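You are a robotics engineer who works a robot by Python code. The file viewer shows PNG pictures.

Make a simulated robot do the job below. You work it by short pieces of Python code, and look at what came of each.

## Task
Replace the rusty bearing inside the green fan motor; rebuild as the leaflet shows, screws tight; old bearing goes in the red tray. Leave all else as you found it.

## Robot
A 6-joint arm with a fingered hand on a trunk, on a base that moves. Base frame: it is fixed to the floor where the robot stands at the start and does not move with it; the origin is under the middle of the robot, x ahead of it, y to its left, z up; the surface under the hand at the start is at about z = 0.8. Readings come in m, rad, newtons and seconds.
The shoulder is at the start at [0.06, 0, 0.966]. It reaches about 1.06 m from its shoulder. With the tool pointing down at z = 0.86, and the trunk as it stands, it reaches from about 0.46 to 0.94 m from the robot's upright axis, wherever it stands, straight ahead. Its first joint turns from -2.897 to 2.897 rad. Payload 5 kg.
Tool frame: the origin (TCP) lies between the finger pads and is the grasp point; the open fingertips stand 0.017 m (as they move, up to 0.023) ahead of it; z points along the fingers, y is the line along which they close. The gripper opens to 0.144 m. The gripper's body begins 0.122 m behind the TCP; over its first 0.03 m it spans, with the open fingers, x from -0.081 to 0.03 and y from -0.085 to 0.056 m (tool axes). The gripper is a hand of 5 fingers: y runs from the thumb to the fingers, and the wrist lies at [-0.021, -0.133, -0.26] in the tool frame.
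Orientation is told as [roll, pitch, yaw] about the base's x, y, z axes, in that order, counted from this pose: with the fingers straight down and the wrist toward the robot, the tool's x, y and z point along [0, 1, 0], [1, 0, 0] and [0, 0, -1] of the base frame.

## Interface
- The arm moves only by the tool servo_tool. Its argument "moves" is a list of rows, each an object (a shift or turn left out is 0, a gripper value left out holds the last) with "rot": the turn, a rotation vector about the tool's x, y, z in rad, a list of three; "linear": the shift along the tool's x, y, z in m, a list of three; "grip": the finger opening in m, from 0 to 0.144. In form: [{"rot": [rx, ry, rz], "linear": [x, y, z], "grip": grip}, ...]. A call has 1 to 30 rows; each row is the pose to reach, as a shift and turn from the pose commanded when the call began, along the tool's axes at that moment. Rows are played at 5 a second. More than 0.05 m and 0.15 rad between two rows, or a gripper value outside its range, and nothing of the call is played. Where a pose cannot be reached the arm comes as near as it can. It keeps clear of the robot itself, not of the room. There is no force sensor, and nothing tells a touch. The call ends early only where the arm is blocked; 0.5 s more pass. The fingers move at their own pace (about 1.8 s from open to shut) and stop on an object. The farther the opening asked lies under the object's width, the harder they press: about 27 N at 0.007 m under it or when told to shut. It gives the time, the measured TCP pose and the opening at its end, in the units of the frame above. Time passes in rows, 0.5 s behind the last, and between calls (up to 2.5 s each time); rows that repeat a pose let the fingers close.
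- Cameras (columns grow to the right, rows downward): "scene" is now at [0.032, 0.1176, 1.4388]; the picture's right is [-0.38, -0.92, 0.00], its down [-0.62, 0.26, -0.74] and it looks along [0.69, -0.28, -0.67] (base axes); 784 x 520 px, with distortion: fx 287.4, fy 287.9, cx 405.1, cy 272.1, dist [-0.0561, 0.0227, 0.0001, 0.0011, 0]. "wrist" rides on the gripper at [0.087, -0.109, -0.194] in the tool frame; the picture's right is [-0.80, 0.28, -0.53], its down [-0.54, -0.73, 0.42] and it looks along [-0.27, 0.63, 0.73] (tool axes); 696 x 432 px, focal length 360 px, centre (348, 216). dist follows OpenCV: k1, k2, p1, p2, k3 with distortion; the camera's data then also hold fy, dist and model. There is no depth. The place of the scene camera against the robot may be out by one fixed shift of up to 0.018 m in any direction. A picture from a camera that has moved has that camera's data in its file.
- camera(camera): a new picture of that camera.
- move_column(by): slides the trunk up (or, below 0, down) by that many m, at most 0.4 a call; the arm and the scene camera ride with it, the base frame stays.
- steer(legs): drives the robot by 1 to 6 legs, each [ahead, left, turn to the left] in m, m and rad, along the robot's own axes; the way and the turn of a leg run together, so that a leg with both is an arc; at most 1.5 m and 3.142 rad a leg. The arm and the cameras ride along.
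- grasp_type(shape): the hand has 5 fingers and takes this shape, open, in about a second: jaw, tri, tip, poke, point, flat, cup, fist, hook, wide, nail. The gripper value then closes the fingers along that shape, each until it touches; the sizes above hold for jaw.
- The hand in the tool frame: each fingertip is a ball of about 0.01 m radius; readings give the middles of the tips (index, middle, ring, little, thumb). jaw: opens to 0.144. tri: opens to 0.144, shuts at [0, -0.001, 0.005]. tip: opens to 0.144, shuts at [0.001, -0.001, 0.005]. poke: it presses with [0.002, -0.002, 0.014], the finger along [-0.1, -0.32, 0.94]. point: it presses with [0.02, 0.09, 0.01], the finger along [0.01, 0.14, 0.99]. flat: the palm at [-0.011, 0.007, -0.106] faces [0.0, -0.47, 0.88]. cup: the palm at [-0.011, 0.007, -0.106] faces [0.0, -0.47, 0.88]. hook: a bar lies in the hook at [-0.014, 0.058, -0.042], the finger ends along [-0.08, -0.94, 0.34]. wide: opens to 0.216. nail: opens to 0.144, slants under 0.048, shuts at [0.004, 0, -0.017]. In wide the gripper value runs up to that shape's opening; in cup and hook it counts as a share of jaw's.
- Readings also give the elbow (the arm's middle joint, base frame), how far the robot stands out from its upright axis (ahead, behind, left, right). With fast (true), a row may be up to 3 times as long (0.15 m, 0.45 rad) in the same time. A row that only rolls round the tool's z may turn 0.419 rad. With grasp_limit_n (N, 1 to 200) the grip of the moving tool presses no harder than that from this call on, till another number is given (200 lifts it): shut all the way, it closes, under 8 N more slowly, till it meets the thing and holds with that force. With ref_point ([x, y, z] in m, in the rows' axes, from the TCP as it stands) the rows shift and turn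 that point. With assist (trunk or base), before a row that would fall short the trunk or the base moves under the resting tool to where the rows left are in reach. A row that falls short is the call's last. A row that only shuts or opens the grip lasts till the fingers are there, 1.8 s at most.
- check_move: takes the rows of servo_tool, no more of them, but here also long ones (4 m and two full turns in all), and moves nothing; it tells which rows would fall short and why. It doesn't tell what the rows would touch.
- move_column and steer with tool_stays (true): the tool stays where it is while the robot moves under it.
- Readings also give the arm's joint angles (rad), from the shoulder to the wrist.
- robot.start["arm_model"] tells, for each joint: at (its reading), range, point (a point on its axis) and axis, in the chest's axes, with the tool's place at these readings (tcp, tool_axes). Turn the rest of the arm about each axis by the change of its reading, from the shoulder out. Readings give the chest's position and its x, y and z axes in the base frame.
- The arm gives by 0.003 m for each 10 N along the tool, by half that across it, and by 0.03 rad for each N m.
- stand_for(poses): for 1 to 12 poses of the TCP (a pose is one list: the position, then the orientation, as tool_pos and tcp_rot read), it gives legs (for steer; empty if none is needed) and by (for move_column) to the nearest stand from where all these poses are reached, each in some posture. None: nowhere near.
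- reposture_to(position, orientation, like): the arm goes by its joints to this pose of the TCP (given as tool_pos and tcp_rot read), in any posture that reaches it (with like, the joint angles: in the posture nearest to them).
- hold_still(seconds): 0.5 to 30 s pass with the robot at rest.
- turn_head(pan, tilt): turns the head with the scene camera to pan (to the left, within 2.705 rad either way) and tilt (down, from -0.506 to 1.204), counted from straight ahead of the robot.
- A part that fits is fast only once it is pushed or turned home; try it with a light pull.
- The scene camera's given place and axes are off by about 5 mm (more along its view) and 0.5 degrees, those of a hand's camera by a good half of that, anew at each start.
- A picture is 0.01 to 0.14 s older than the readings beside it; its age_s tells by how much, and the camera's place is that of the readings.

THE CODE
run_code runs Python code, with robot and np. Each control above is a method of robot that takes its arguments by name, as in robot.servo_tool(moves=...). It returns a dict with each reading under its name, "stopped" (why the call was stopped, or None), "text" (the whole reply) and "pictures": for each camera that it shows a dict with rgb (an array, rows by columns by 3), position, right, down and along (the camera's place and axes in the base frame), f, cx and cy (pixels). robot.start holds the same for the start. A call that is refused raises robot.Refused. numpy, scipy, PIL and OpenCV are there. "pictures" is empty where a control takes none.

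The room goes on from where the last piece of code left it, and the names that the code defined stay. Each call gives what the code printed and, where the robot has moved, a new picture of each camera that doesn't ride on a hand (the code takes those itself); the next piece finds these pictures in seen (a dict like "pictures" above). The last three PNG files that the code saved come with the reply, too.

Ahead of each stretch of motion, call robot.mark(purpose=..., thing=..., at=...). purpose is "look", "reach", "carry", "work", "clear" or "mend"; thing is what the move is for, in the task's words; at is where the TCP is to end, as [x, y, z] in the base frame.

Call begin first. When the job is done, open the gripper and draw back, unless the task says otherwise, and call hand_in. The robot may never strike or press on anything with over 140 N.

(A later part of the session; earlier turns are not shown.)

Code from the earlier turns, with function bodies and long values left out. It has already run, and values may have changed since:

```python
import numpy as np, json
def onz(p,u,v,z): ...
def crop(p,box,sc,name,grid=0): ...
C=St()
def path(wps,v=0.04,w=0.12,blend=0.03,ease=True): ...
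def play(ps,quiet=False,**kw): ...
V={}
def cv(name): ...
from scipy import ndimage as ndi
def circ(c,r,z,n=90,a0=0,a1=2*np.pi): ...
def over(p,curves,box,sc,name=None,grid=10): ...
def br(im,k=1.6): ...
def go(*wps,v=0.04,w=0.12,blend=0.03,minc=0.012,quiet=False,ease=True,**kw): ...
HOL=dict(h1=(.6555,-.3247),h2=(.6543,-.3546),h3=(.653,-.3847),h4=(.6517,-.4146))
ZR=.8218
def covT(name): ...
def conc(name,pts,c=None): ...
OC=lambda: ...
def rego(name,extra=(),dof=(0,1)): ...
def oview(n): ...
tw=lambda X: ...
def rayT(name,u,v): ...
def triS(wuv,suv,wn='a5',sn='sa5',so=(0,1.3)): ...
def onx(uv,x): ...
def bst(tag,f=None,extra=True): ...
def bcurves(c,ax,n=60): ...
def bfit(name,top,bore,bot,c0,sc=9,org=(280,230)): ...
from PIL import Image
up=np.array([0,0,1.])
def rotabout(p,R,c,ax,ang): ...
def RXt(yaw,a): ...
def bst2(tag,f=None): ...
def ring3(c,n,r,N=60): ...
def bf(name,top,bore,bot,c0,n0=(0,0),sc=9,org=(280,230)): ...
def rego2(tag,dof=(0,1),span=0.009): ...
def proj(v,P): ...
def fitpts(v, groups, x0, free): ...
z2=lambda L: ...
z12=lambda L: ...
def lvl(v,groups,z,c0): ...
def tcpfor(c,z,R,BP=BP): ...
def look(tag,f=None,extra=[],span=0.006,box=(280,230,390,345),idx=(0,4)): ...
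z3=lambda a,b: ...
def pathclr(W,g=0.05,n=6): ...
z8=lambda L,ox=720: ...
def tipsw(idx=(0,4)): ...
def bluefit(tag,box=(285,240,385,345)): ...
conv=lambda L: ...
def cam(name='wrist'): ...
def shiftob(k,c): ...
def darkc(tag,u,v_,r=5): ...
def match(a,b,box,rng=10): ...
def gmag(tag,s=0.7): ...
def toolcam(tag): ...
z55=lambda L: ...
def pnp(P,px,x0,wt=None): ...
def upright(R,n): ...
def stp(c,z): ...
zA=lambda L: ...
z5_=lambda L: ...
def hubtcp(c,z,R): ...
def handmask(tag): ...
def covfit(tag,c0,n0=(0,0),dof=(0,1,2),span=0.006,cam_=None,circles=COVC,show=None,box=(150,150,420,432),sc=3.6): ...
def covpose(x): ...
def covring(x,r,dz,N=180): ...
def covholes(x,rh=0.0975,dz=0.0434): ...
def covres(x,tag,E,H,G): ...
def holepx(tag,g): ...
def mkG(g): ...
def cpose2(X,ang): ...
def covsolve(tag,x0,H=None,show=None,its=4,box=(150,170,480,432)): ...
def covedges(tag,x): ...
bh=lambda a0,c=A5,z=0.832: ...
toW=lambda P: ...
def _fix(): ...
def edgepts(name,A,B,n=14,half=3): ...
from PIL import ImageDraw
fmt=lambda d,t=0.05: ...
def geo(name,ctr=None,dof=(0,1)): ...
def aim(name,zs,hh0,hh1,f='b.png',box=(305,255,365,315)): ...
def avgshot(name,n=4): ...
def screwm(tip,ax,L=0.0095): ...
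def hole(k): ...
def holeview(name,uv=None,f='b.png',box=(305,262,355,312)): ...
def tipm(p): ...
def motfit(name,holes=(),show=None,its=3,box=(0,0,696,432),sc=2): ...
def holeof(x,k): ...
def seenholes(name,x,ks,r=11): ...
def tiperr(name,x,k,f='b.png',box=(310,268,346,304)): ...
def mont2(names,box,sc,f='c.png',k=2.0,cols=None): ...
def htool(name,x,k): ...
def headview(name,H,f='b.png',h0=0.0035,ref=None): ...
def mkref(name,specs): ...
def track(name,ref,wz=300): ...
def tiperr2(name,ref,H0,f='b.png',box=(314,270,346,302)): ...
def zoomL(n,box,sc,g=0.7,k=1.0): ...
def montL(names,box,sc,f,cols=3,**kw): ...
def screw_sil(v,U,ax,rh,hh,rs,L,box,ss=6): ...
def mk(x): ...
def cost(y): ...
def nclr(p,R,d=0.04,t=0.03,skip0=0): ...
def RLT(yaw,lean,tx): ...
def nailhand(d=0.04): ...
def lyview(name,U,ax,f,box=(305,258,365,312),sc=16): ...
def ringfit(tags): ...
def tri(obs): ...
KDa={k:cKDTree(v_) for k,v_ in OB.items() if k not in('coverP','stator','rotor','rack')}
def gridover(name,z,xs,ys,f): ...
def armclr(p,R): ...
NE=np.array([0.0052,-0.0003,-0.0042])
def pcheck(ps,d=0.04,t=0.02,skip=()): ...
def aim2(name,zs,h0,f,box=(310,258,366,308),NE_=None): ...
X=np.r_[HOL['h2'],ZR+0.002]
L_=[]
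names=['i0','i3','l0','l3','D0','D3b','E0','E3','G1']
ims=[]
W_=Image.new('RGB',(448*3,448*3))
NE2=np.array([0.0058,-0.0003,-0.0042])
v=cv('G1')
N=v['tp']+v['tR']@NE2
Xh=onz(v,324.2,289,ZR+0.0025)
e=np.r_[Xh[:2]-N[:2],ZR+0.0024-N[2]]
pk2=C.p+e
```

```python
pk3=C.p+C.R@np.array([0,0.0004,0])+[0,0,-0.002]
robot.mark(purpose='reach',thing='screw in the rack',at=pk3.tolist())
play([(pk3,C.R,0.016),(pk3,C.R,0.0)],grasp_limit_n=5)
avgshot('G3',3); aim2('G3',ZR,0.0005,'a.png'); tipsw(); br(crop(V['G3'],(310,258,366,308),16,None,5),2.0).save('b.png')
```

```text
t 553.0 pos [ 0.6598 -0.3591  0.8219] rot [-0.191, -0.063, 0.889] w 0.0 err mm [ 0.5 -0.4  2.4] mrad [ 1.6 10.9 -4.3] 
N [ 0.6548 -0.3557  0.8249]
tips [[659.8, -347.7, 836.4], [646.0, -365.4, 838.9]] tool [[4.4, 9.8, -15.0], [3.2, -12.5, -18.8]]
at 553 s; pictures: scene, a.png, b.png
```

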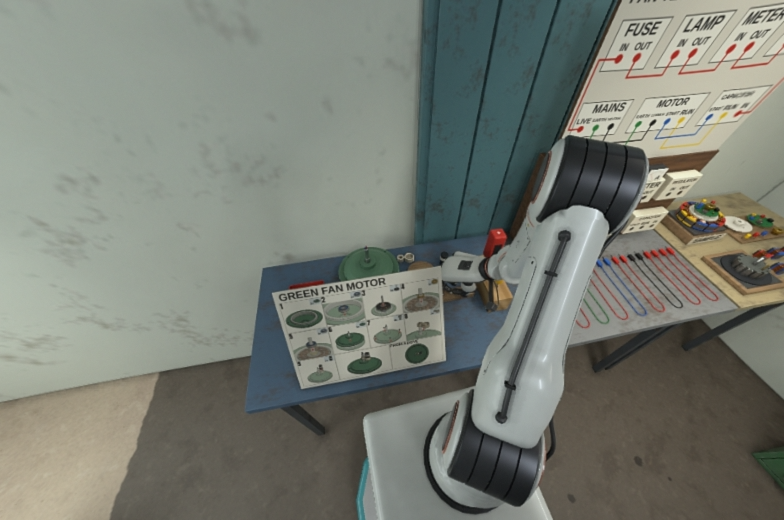

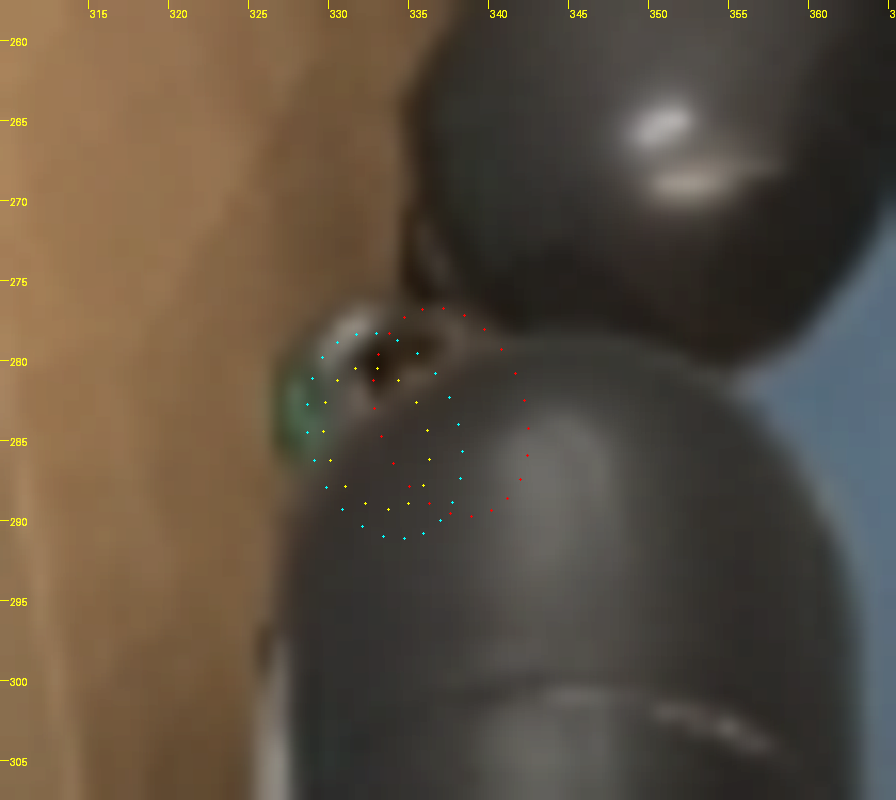

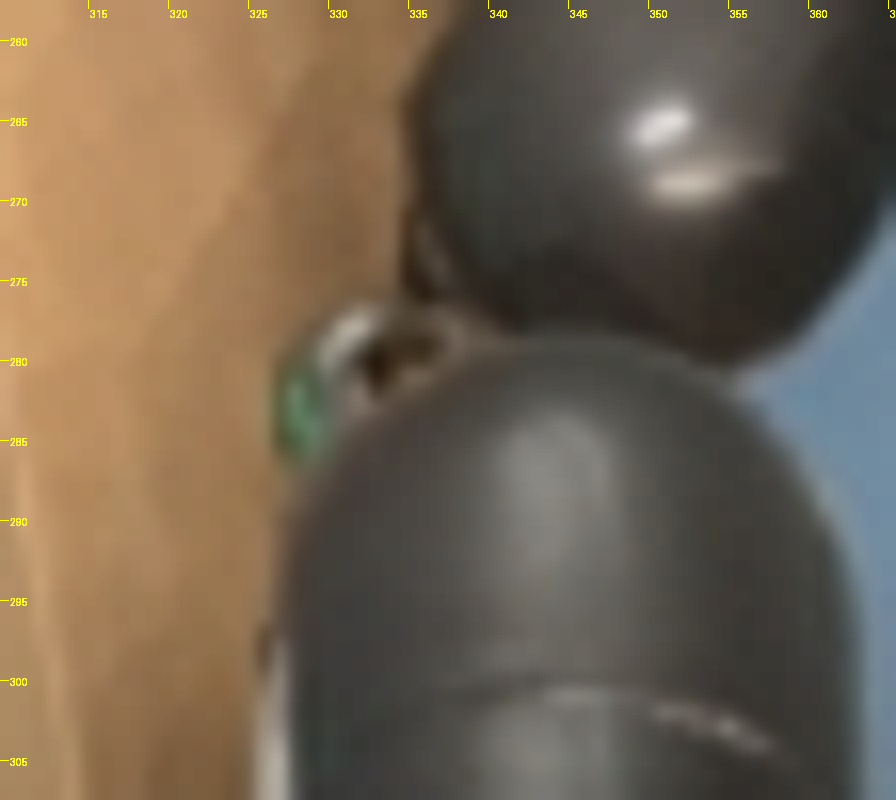

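```python
pl=C.p+up*0.016
robot.mark(purpose='carry',thing='screw',at=pl.tolist())
play([(C.p+up*0.004,C.R,0.0),(C.p+up*0.010,C.R,0.0),(pl,C.R,0.0)],grasp_limit_n=5)
avgshot('G4',3); tipsw(); montL(['G2','G3','G4','E2','E3','D3'],(305,262,355,312),10,'a.png',3,k=1.25)
```

```text
t 554.0 pos [ 0.6581 -0.3596  0.8376] rot [-0.199, -0.065, 0.888] w 0.0 err mm [-1.2 -0.9  2.1] mrad [-1.9  3.4 -5.8] 
tips [[655.5, -349.0, 852.0], [645.5, -365.1, 853.4]] tool [[5.8, 7.5, -15.4], [2.9, -11.2, -17.5]]
at 554 s; pictures: scene, a.png
```

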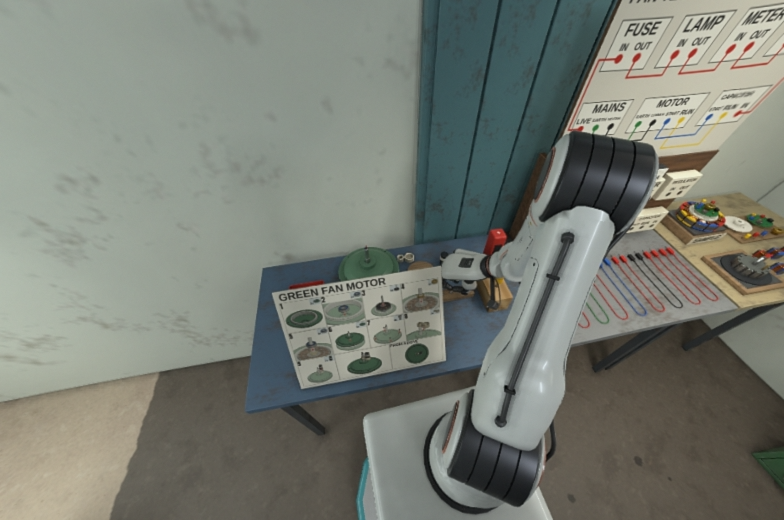

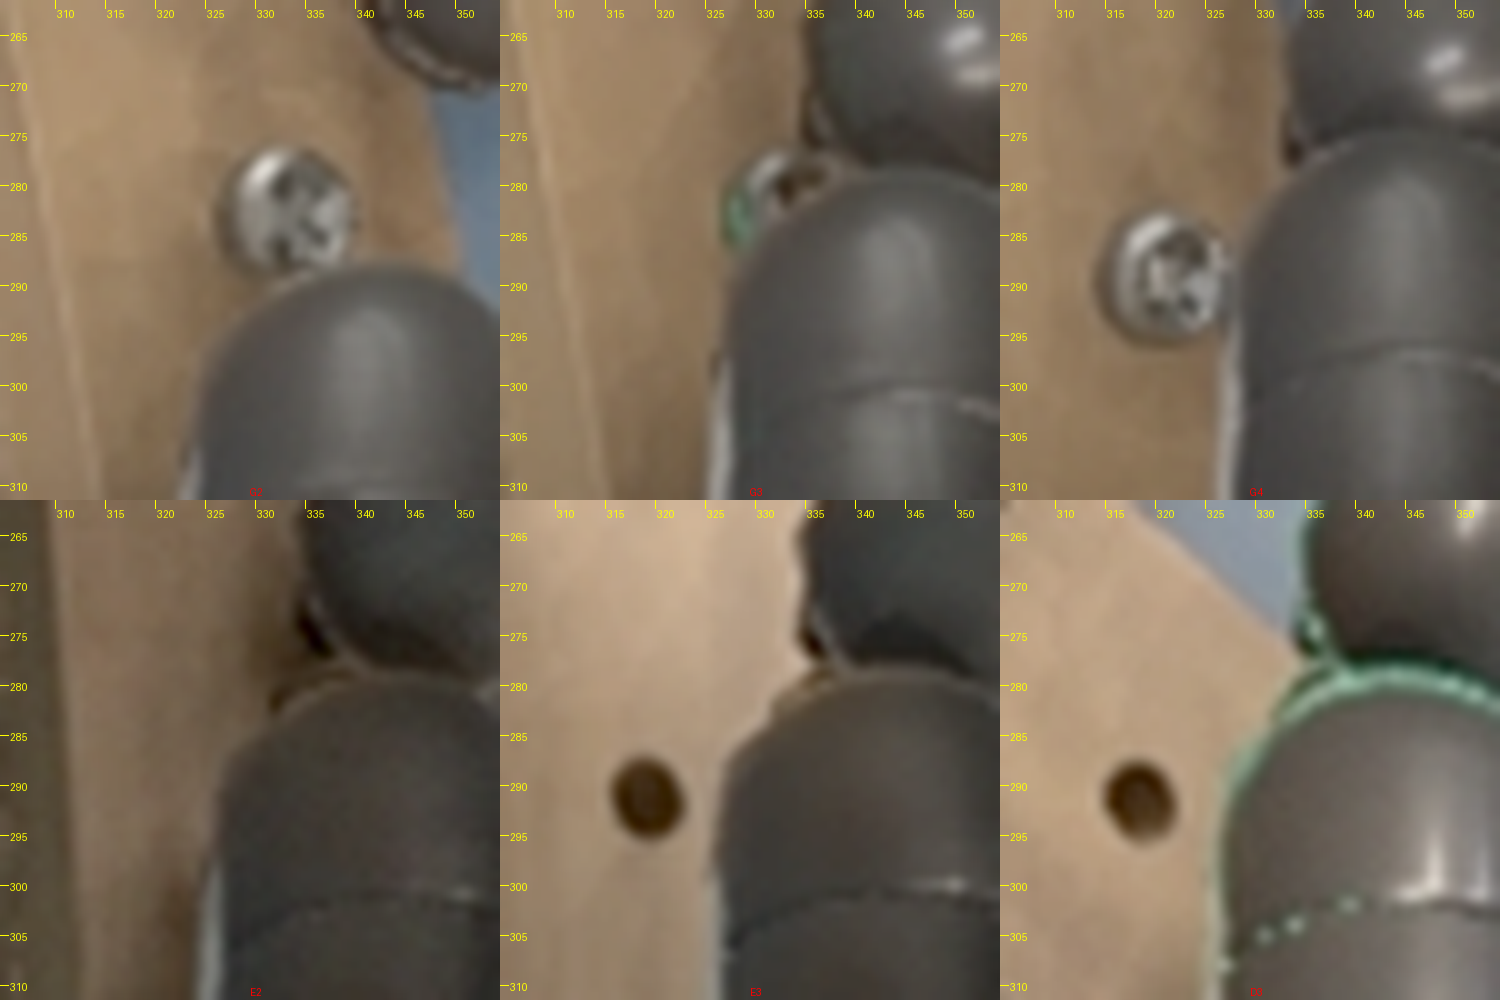

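```python
for n in ['D0','D1','D2','D3','E0','E1','E2','E3','G1','G2','G3','G4']:
    v=cv(n); N=v['tp']+v['tR']@NE; p=V[n]
    print(n,'N',(N*1000).round(1),'cmd z',round(p['cp'][2]*1000,1),'meas z',round(p['mp'][2]*1000,1),'w',p['w'],'z axis',v['tR'].T@up)
for n,uv in (('D3',(318.4,291.7)),('E3',(319.2,291.3))):
    v=cv(n); H=onz(v,*uv,ZR); print(n,H, 'in tool of grip pic',(cv(n[0]+'2')['tR'].T@(H-cv(n[0]+'2')['tp'])*1000).round(1))
v=cv('G4'); H=onz(v,320.8,289.7,ZR+.002); print(H,[(cv(n)['tR'].T@(H-cv(n)['tp'])*1000).round(1) for n in('G2','G3')])
montL(['D0','D1','D2','E0','E1','E2'],(305,255,365,305),8,'a.png',3,k=1.25)
```

```text
D0 N [ 650.9 -414.5  835.3] cmd z 831.1 meas z 831.9 w 0.0202 z axis [-0.0567  0.0022 -0.9984]
D1 N [ 653.7 -417.1  822.6] cmd z 817.3 meas z 819.0 w 0.0202 z axis [-0.0586  0.0019 -0.9983]
D2 N [ 652.3 -416.   822.4] cmd z 816.3 meas z 818.5 w 0.0005 z axis [-0.0588  0.0019 -0.9983]
D3 N [ 653.  -414.4  844.5] cmd z 840.3 meas z 841.0 w 0.0004 z axis [-0.0588 -0.0007 -0.9983]
E0 N [ 653.4 -384.2  835.5] cmd z 830.0 meas z 831.2 w 0.0195 z axis [-0.0384  0.0021 -0.9993]
E1 N [ 651.9 -384.6  820.8] cmd z 816.0 meas z 817.0 w 0.0196 z axis [-0.0387  0.002  -0.9993]
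E2 N [ 652.  -384.3  821.3] cmd z 816.0 meas z 817.5 w 0.0011 z axis [-0.0386  0.002  -0.9993]
E3 N [ 653.  -383.8  841.8] cmd z 838.0 meas z 838.2 w 0.0 z axis [-0.0393  0.0014 -0.9992]
G1 N [ 653.5 -354.7  835.6] cmd z 832.7 meas z 832.7 w 0.0192 z axis [-0.1975  0.0666 -0.978 ]
G2 N [ 653.9 -355.9  826.6] cmd z 821.5 meas z 823.4 w 0.0165 z axis [-0.1887  0.0637 -0.98  ]
G3 N [ 654.8 -355.7  824.9] cmd z 819.5 meas z 821.9 w 0.0 z axis [-0.1882  0.0635 -0.9801]
G4 N [ 652.7 -356.3  840.2] cmd z 835.5 meas z 837.6 w 0.0 z axis [-0.1974  0.0653 -0.9781]
D3 [ 0.6524 -0.4142  0.8218] in tool of grip pic [ 3.5 -0.6 -3.5]
E3 [ 0.6538 -0.384   0.8218] in tool of grip pic [ 6.6 -1.5 -4.7]
[ 0.6536 -0.3566  0.8238] [array([ 5.4, -1.1, -1.4]), array([ 5.8, -1.8, -3.3])]
at 554 s; pictures: a.png
```

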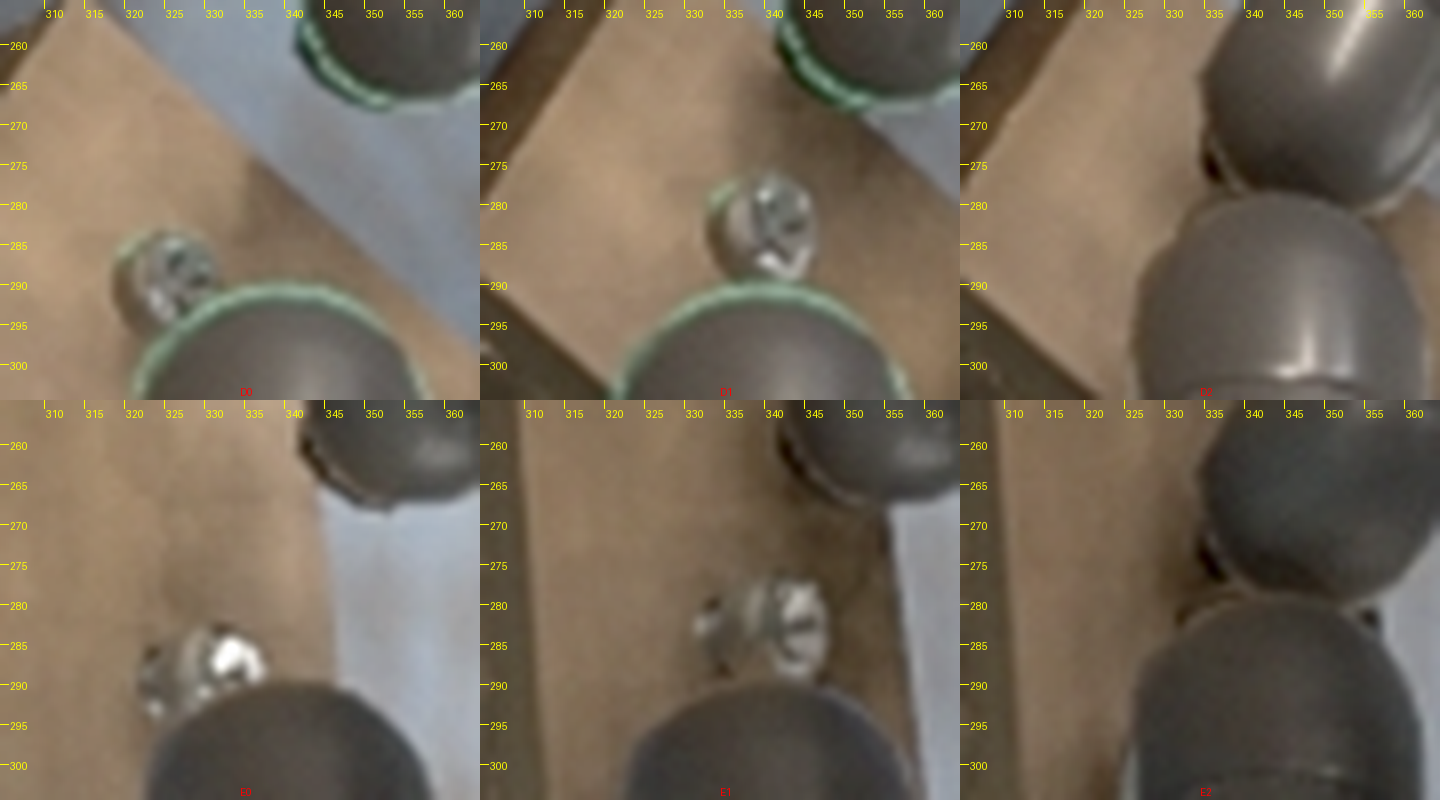

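```python
for n,uv in (('G2',(333.0,282.7)),('G3',(333.6,282.9)),('D1',(339.4,283.2))):
    v=cv(n); H=onz(v,*uv,ZR+.002); print(n,(v['tR'].T@(H-v['tp'])*1000).round(1))
v=cv('G3'); H=onz(v,333.6,282.9,ZR+.002); Gt=v['tp']+v['tR']@np.array([0.0046,-0.0008,-0.0052]); e=H-Gt; print(e*1000)
pk4=pk3+e; print(pk4)
robot.mark(purpose='mend',thing='screw in the rack',at=pk4.tolist())
play([(C.p,C.R,0.016),(pk4+up*0.011,C.R,0.016),(pk4+up*0.005,C.R,0.016),(pk4+up*0.0015,C.R,0.016),(pk4,C.R,0.016)],grasp_limit_n=5)
avgshot('G5',3); aim2('G5',ZR,0.0,'a.png'); tipsw()
```

```text
G2 [ 6.5  0.7 -1.5]
G3 [ 6.8 -0.3 -3.4]
D1 [ 3.8  0.6 -5.3]
[-1.0432  1.6271 -2.1257]
[ 0.6583 -0.3571  0.8174]
t 556.2 pos [ 0.6575 -0.3592  0.8215] rot [-0.189, -0.062, 0.89] w 0.0168 err mm [-0.8 -2.1  4.1] mrad [ 2.1 13.1 -3.2] 
N [ 0.6531 -0.3555  0.8244]
tips [[663.4, -341.6, 838.0], [640.4, -370.6, 837.2]] tool [[3.5, 18.4, -16.3], [2.9, -18.6, -17.7]]
at 556 s; pictures: scene, a.png
```

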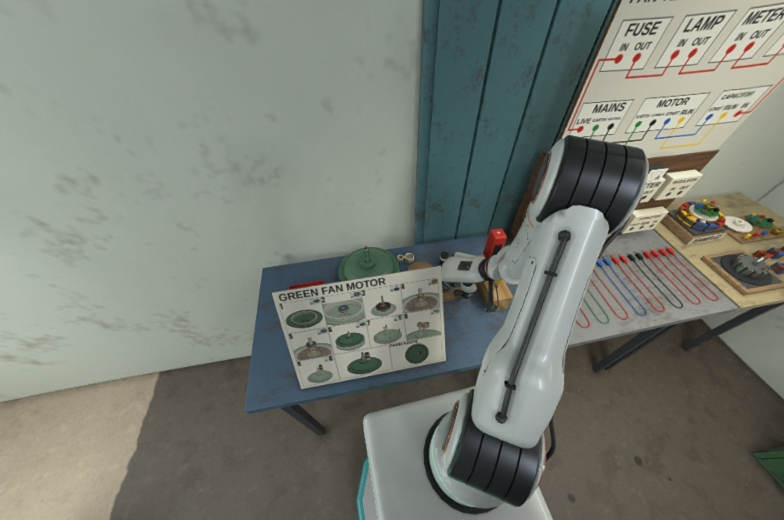

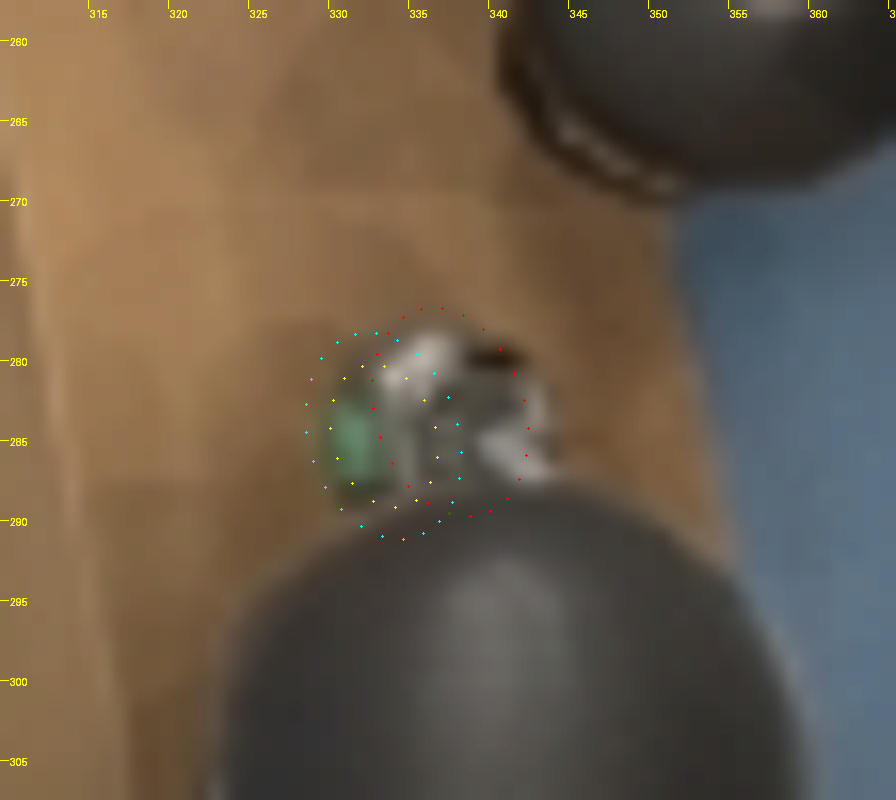

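```python
def edgeprof(n,p0,p1,N_=60):
    im=V[n]['rgb'].astype(float); t=np.linspace(0,1,N_); P=np.outer(1-t,p0)+np.outer(t,p1)
    g=ndi.map_coordinates(im[...,0],[P[:,1],P[:,0]],order=3); d=np.abs(np.gradient(g)); i=int(np.argmax(d)); w=d[max(i-6,0):i+7]**2; return (P[max(i-6,0):i+7]*w[:,None]).sum(0)/w.sum()
for n in ['G1','G2','G5','D0','D1','E0','E1']:
    print(n,V[n]['w'],'thumb left',edgeprof(n,(318,300),(328,302)).round(2),'thumb top right',edgeprof(n,(352,285),(349,294)).round(2),'index left',edgeprof(n,(336,259),(345,259)).round(2),'index bottom',edgeprof(n,(350,274),(350,265)).round(2))
print(C.last['text'])
montL(['G2','G5'],(300,230,380,320),9,'a.png',2,k=1.25)
```

```text
G1 0.0192 thumb left [322.87 300.97] thumb top right [349.14 293.59] index left [336.16 259.  ] index bottom [350.   268.55]
G2 0.0165 thumb left [324.62 301.32] thumb top right [350.38 289.86] index left [341.45 259.  ] index bottom [350.   269.58]
G5 0.0168 thumb left [323.74 301.15] thumb top right [350.29 290.14] index left [340.67 259.  ] index bottom [350.   270.58]
D0 0.0202 thumb left [323.08 301.02] thumb top right [349.1 293.7] index left [341.29 259.  ] index bottom [350.  265.4]
D1 0.0202 thumb left [322.77 300.95] thumb top right [349.1  293.71] index left [341.3 259. ] index bottom [350.  265.4]
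E0 0.0195 thumb left [322.85 300.97] thumb top right [349.75 291.76] index left [341.62 259.  ] index bottom [350.   268.32]
E1 0.0196 thumb left [323.13 301.03] thumb top right [349.48 292.56] index left [341.46 259.  ] index bottom [350.  265.6]
t: 556.2
tool_pos: [0.6575, -0.3592, 0.8215]
tcp_rot: [-0.189, -0.062, 0.89]
gripper_width: 0.0168
shape: nail
fingertips: [[0.0035, 0.0184, -0.0163], [-0.0119, -0.0057, -0.0676], [-0.0353, -0.0097, -0.0776], [-0.0512, -0.0125, -0.0886], [0.0029, -0.0186, -0.0177]]
joint angles: [0.616, 0.642, 0.0, 2.091, 1.166, 0.824, -3.016]
elbow: [0.3799, -0.3416, 1.4341]
joints allow a turn about the tool's z of: [0.0, -0.524]
trunk travel left (down, up): [-0.582, 0.008]
robot x, y, heading: [0.1212, -0.199, -0.003]
stands out: [0.604, 0.319, 0.319, 0.324]
chest position: [0.1233, -0.2004, 1.1719]
chest axes: [[1.0, -0.0016, -0.0009], [0.0016, 1.0, 0.0004], [0.0009, -0.0004, 1.0]]
head pan, tilt: [-0.248, 0.901]
at 556 s; pictures: a.png
```

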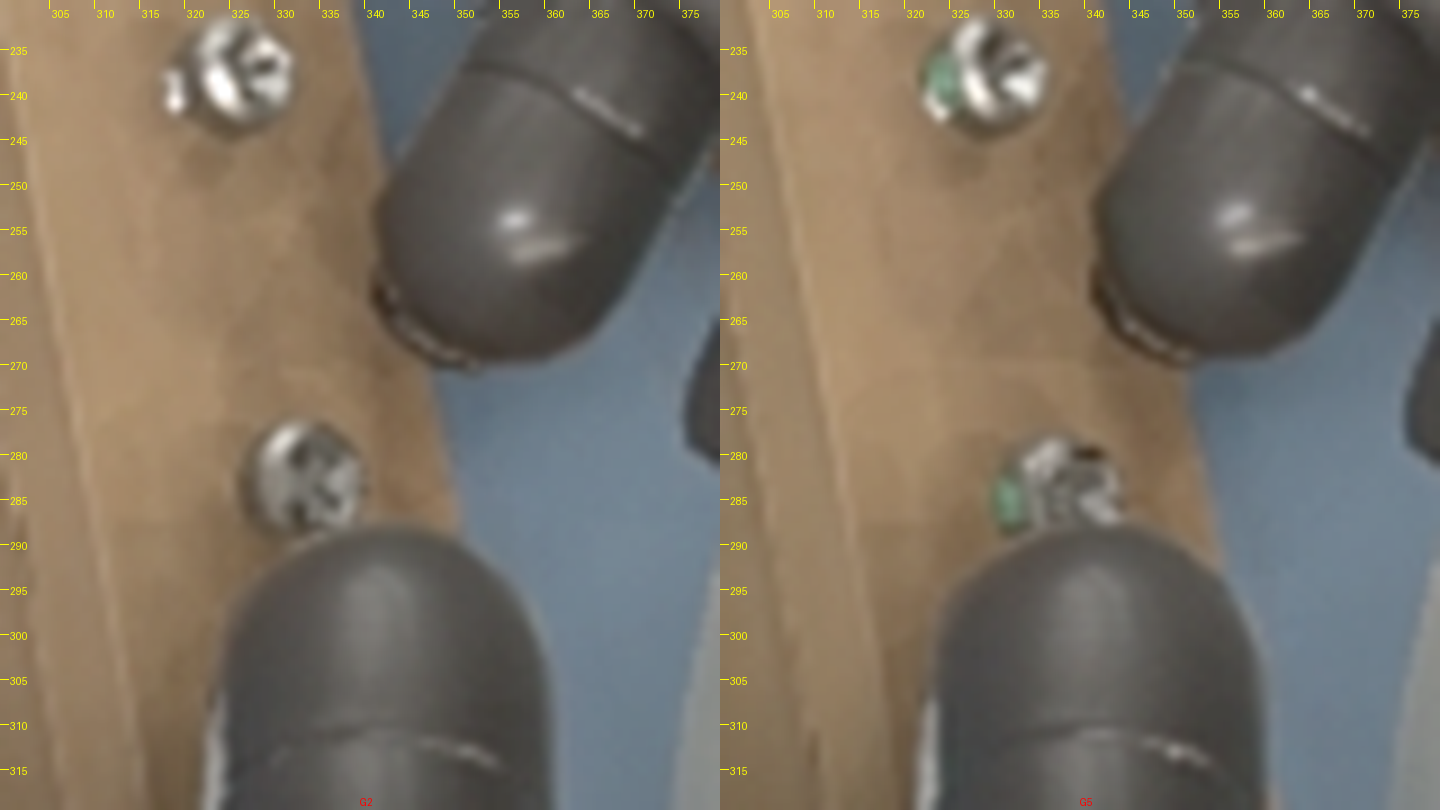

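```python
lx=np.r_[C.R[:2,0]/np.linalg.norm(C.R[:2,0]),0]; ly=np.r_[C.R[:2,1]/np.linalg.norm(C.R[:2,1]),0]
pk5=C.p+lx*0.0005-ly*0.0005-up*0.0016
play([(pk5,C.R,0.016),(pk5,C.R,0.0)],grasp_limit_n=5)
avgshot('G6',3); aim2('G6',ZR,0.0,None or 'b.png'); tipsw(); montL(['G3','G6','D2'],(305,262,355,312),10,'a.png',3,k=1.25)
```

```text
t 557.9 pos [ 0.6583 -0.3586  0.8196] rot [-0.189, -0.062, 0.89] w 0.0 err mm [ 0.7 -1.4  3.8] mrad [ 2.1 13.1 -3.2] 
N [ 0.6531 -0.3553  0.8229]
tips [[657.4, -347.5, 835.4], [644.1, -366.2, 835.7]] tool [[4.7, 9.0, -16.4], [3.0, -13.8, -17.9]]
at 558 s; pictures: scene, b.png, a.png
```

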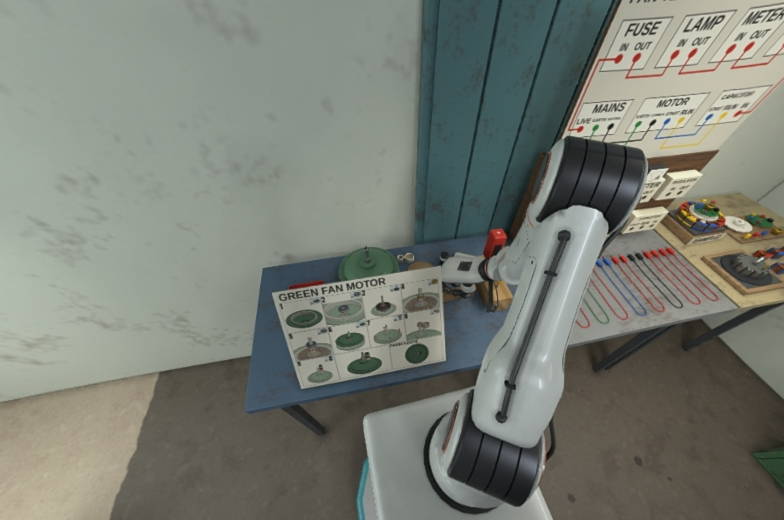

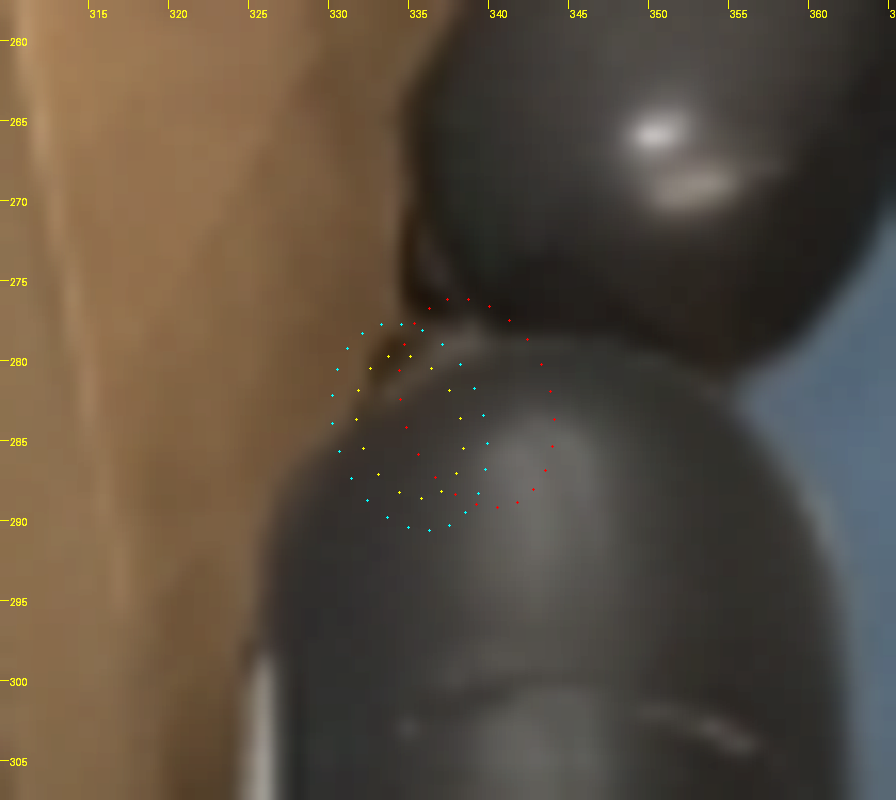

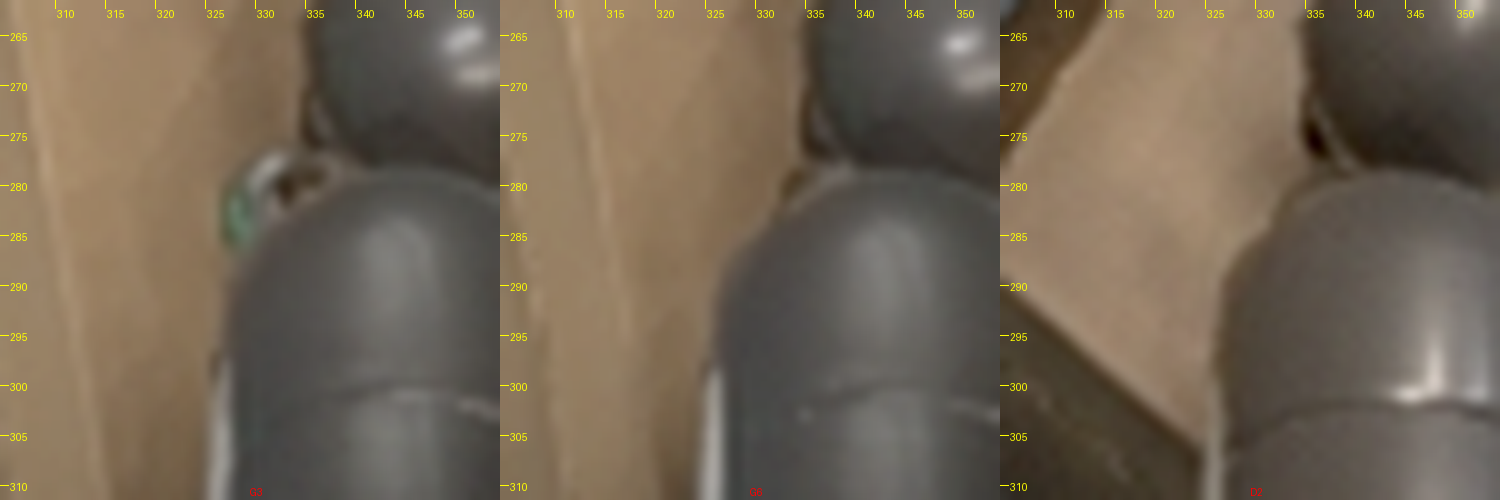

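```python
pl=C.p+up*0.022
robot.mark(purpose='carry',thing='screw',at=pl.tolist())
play([(C.p+up*0.005,C.R,0.0),(C.p+up*0.012,C.R,0.0),(C.p+up*0.018,C.R,0.0),(pl,C.R,0.0)],grasp_limit_n=5)
avgshot('G7',6); tipsw(); montL(['G6','G7','G4','D3','E3'],(310,268,346,304),14,'a.png',3,k=1.25)
```

```text
t 559.2 pos [ 0.6587 -0.3578  0.8399] rot [-0.194, -0.064, 0.891] w 0.0 err mm [ 1.1 -0.6  2.1] mrad [ 0.5  7.9 -2.5] 
tips [[656.7, -347.1, 854.5], [645.6, -364.3, 855.2]] tool [[5.4, 8.0, -15.4], [2.9, -12.3, -17.0]]
at 559 s; pictures: scene, a.png
```

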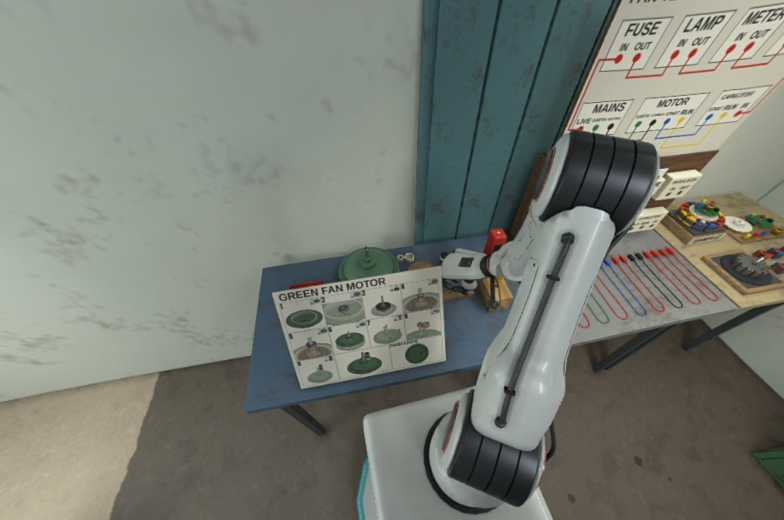

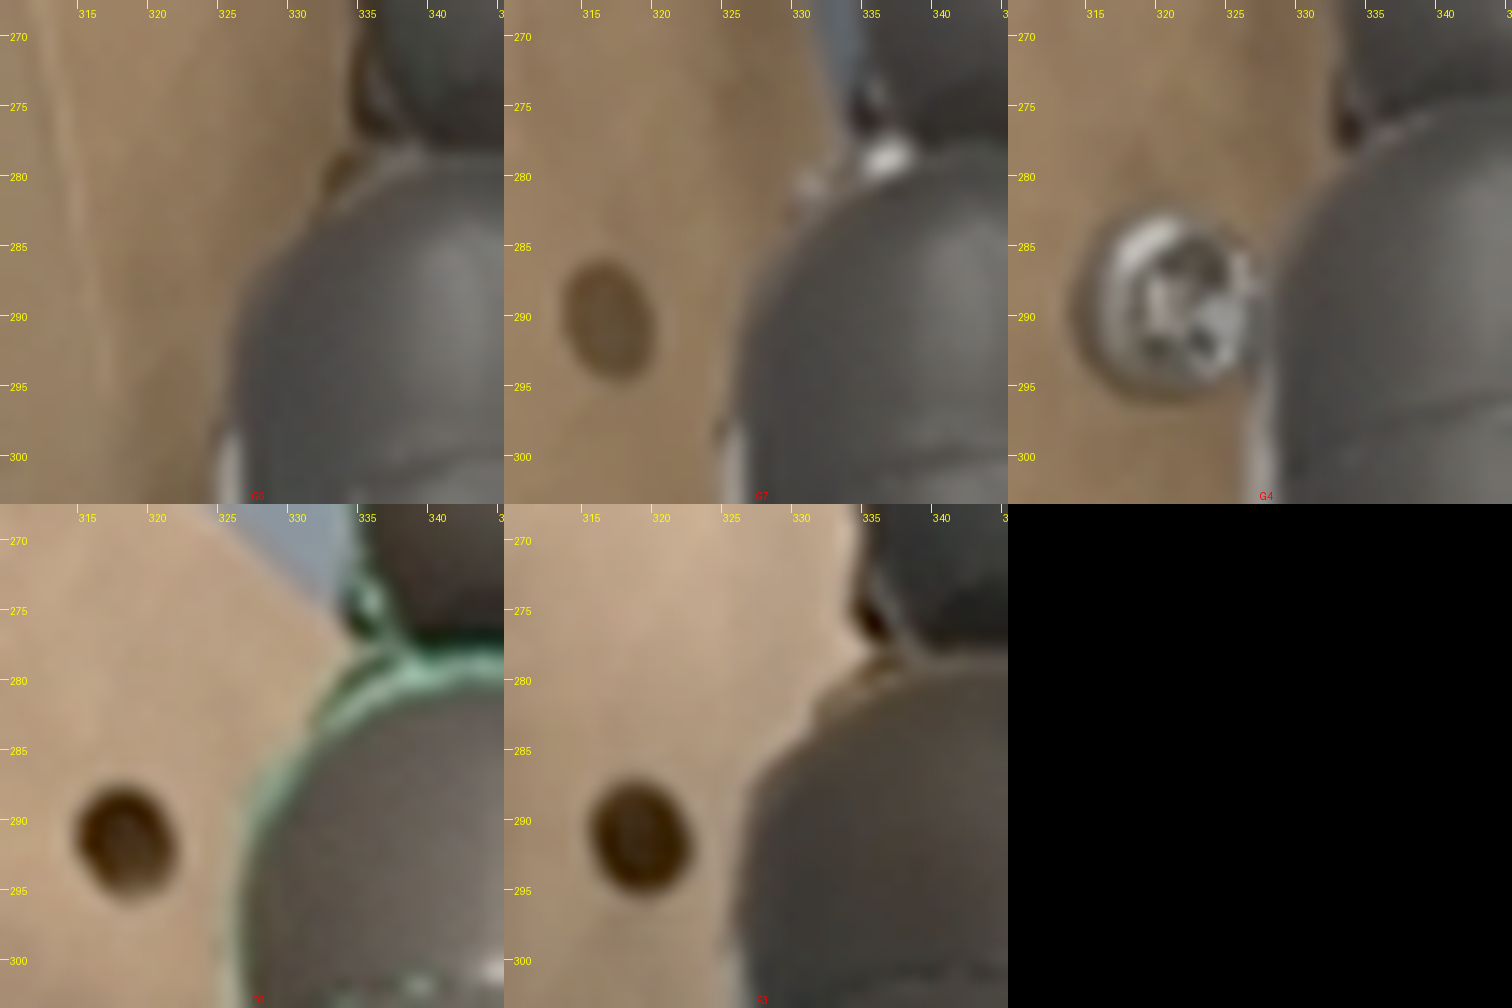

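```python
def enh(n,box=(320,270,346,296),sc=28,lo=None,hi=None,ch=None):
    a=V[n]['rgb'].astype(float)[box[1]:box[3],box[0]:box[2]]
    if ch=='sat': a=(a[...,0]-a[...,2])/(a.sum(2)+30); a=np.repeat(a[...,None],3,2)
    lo_=np.percentile(a,1) if lo is None else lo; hi_=np.percentile(a,99) if hi is None else hi
    im=Image.fromarray((np.clip((a-lo_)/(hi_-lo_),0,1)*255).astype(np.uint8)).resize((a.shape[1]*sc,a.shape[0]*sc),Image.BICUBIC); d=ImageDraw.Draw(im)
    for x in range((box[0]//5+1)*5,box[2],5): X=(x+.5-box[0])*sc; d.line([(X,0),(X,8)],fill=(255,255,0)); d.text((X+2,8),str(x),fill=(255,255,0))
    for y in range((box[1]//5+1)*5,box[3],5): Y=(y+.5-box[1])*sc; d.line([(0,Y),(8,Y)],fill=(255,255,0)); d.text((10,Y-4),str(y),fill=(255,255,0))
    d.text((im.width//2,im.height-14),n,fill=(255,0,0)); return im
def side(ims,f,cols=None):
    cols=cols or len(ims); w_,h_=ims[0].size; W_=Image.new('RGB',(w_*cols,h_*-(-len(ims)//cols)))
    for i,im in enumerate(ims): W_.paste(im,(i%cols*w_,i//cols*h_))
    W_.save(f)
avgshot('G7',12)
side([enh('G7'),enh('G7',ch='sat'),enh('G6'),enh('G6',ch='sat')],'a.png',2)
v=cv('G7')
def tpx(P,n='G7'):
    v=cv(n); return proj(v,v['tp']+np.atleast_2d(P)@v['tR'].T)
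print(tpx([[0.0045,-0.001,-0.0052],[0.0063,-0.0015,0.0046],[0.0045,0.002,0.004]]).round(1))
H=onz(v,*darkc('G7',317,290.5,7),ZR); print(H,(v['tR'].T@(H-v['tp'])*1000).round(1), (cv('G6')['tR'].T@(H-cv('G6')['tp'])*1000).round(1))
```

```text
[[337.6 284.8]
 [327.5 288.3]
 [331.8 284.8]]
[ 0.6537 -0.3547  0.8218] [ 8.2 -0.5 16.5] [ 5.3  0.4 -3.1]
at 559 s; pictures: a.png
```

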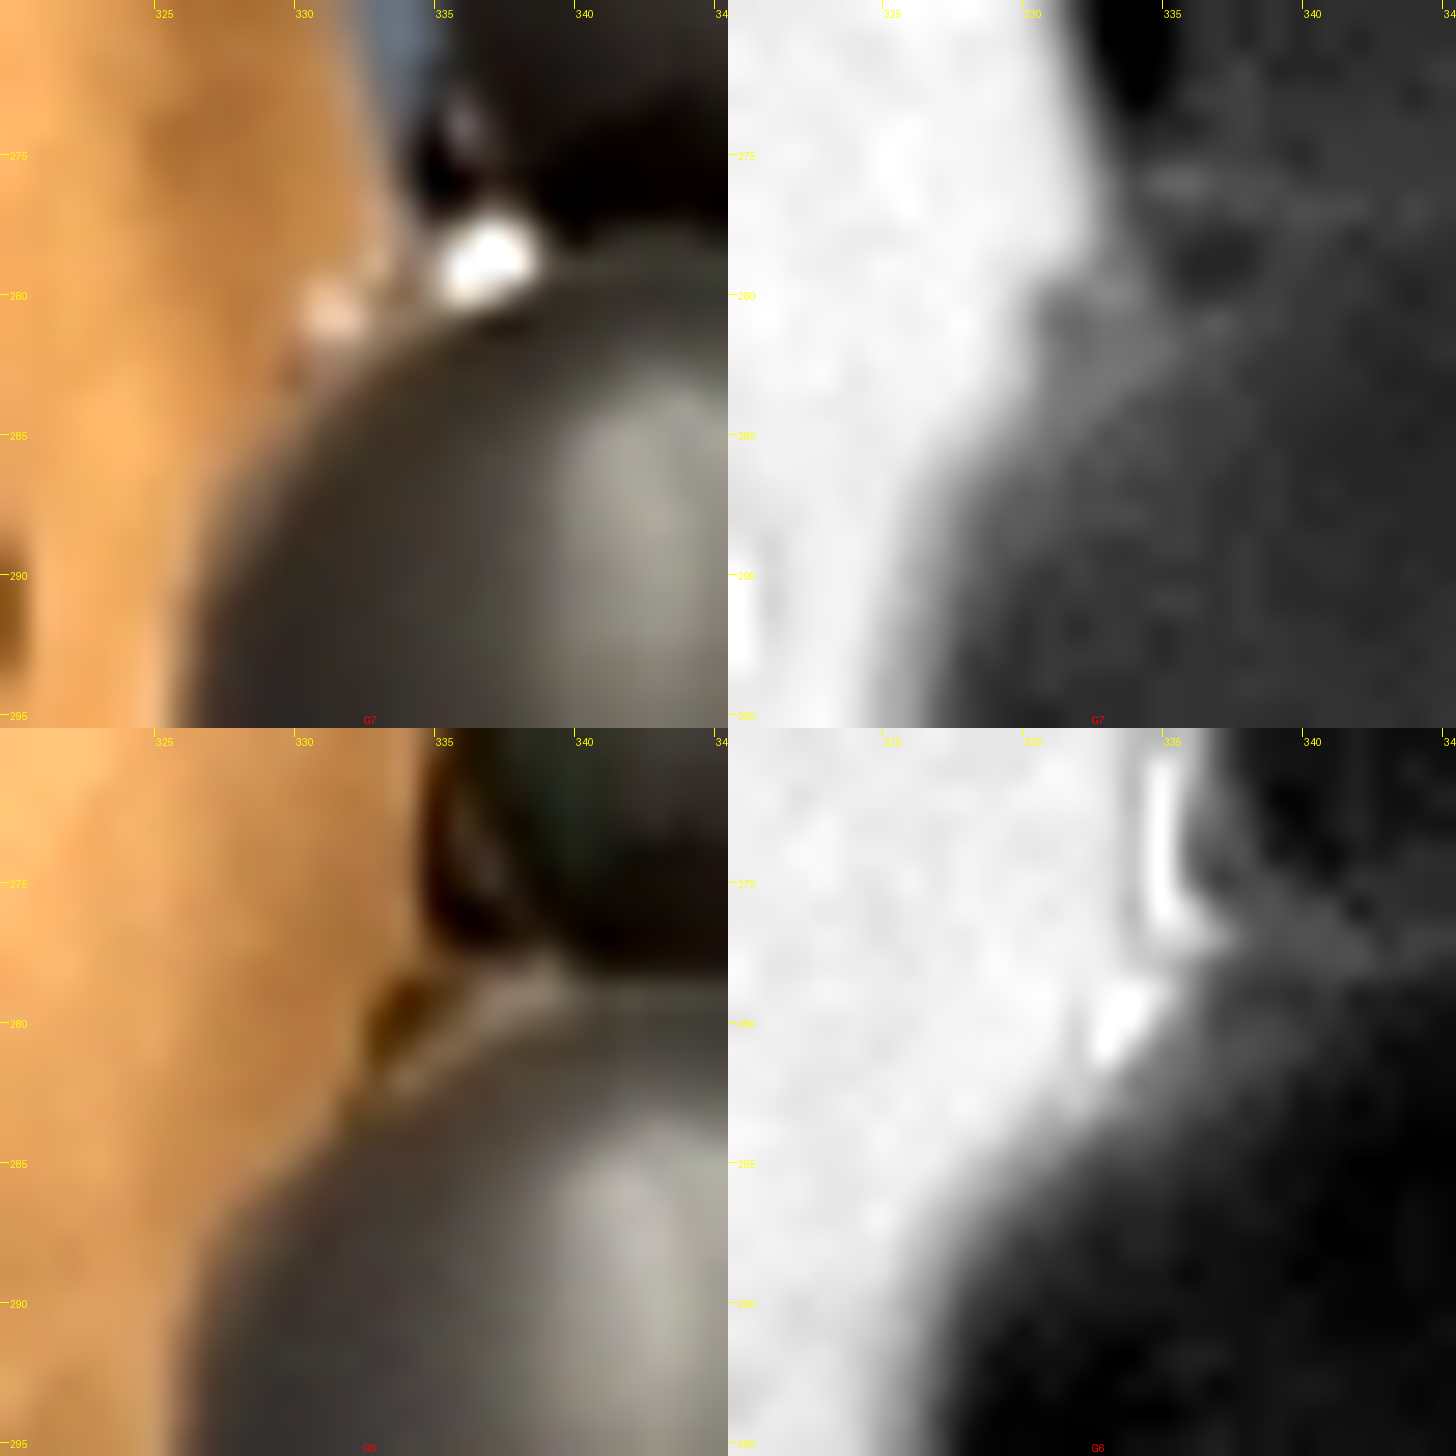

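```python
HFR=hole('FR'); print(HFR)
ST=np.array([0.0045,0.002,0.004])
for yaw,lean,tx in ((0.7,0.1,0.0),(0.7,0.1,0.15),(0.7,0.1,0.35),(0.6,0.1,0.35),(0.5,0.1,0.35),(0.5,0.1,0.15)):
    R=RLT(yaw,lean,tx); p=HFR+up*0.012-R@ST; print(yaw,lean,tx,p.round(4))
    ps=path([(C.p+up*0.035,C.R,0),(p+up*0.035+[-0.01,-0.02,0],R,0),(p,R,0),(p-up*0.016,R,0)],v=0.03,w=0.1,blend=0.03)
    pcheck(ps,d=0.02,t=0.015)
print(KDa.keys())
```

```text
[ 0.8766 -0.1741  0.8387]
0.7 0.1 0.0 [ 0.8777 -0.1785  0.8551]
13 {'leaf': (-0.006, [0.76, -0.28, 0.881]), 'dome': (0.002, [0.878, -0.179, 0.839]), 'wall': (0.013, [0.878, -0.179, 0.839])} every row is in reach
0.7 0.1 0.15 [ 0.8782 -0.1781  0.8554]
13 {'leaf': (-0.009, [0.76, -0.28, 0.881]), 'wall': (0.0, [0.877, -0.18, 0.854]), 'dome': (0.002, [0.878, -0.178, 0.839])} every row is in reach
0.7 0.1 0.35 [ 0.8788 -0.1775  0.8556]
13 {'leaf': (-0.005, [0.737, -0.297, 0.879]), 'wall': (-0.014, [0.879, -0.178, 0.84]), 'dome': (0.002, [0.879, -0.178, 0.84])} every row is in reach
0.6 0.1 0.35 [ 0.8785 -0.1777  0.8556]
13 {'leaf': (-0.009, [0.736, -0.298, 0.879]), 'wall': (-0.012, [0.878, -0.178, 0.84]), 'dome': (0.002, [0.878, -0.178, 0.84])} every row is in reach
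0.5 0.1 0.35 [ 0.8781 -0.1779  0.8556]
13 {'leaf': (-0.013, [0.736, -0.298, 0.879]), 'wall': (-0.014, [0.878, -0.178, 0.84]), 'dome': (0.003, [0.878, -0.178, 0.84])} every row is in reach
0.5 0.1 0.15 [ 0.8773 -0.1783  0.8554]
13 {'leaf': (-0.009, [0.76, -0.28, 0.881]), 'wall': (0.003, [0.877, -0.18, 0.854]), 'dome': (0.003, [0.877, -0.178, 0.839])} every row is in reach
dict_keys(['leaf', 'red', 'yel', 'block', 'wall', 'shaft', 'cap', 'dome', 'ring', 'holder', 'rackb'])
at 559 s; pictures: scene
```

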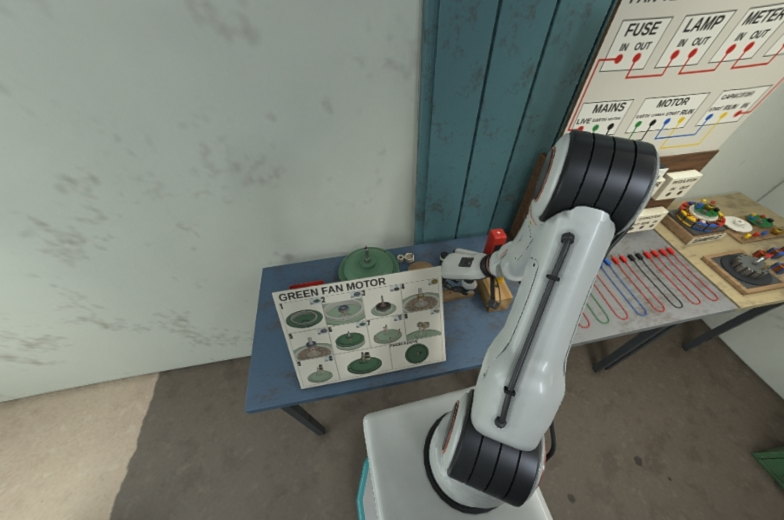

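```python
R=RLT(0.7,0.18,0.0)
wp=[(C.p+[0.01,0,0.035],C.R,0),(np.array([0.76,-0.345,0.89]),RLT(0.78,0.18,-0.03),0),(np.array([0.855,-0.30,0.885]),R,0)]
ps=path(wp,v=0.035,w=0.1,blend=0.03); o,t_=pcheck(ps,d=0.02,t=0.025)
if min([x[0] for x in o.values()]+[1])>0.012 and 'every row' in t_:
    robot.mark(purpose='carry',thing='screw to the far right hole',at=(HFR+up*0.004).tolist())
    play(ps,grasp_limit_n=5); avgshot('G8',12); tipsw()
    side([enh('G7'),enh('G7',ch='sat'),enh('G8'),enh('G8',ch='sat')],'a.png',2); br(crop(V['G8'],(0,0,696,432),2,None,50),1.4).save('b.png')
```

```text
8 {'wall': (0.008, [0.855, -0.3, 0.885])} every row is in reach
at 559 s; pictures: scene
```

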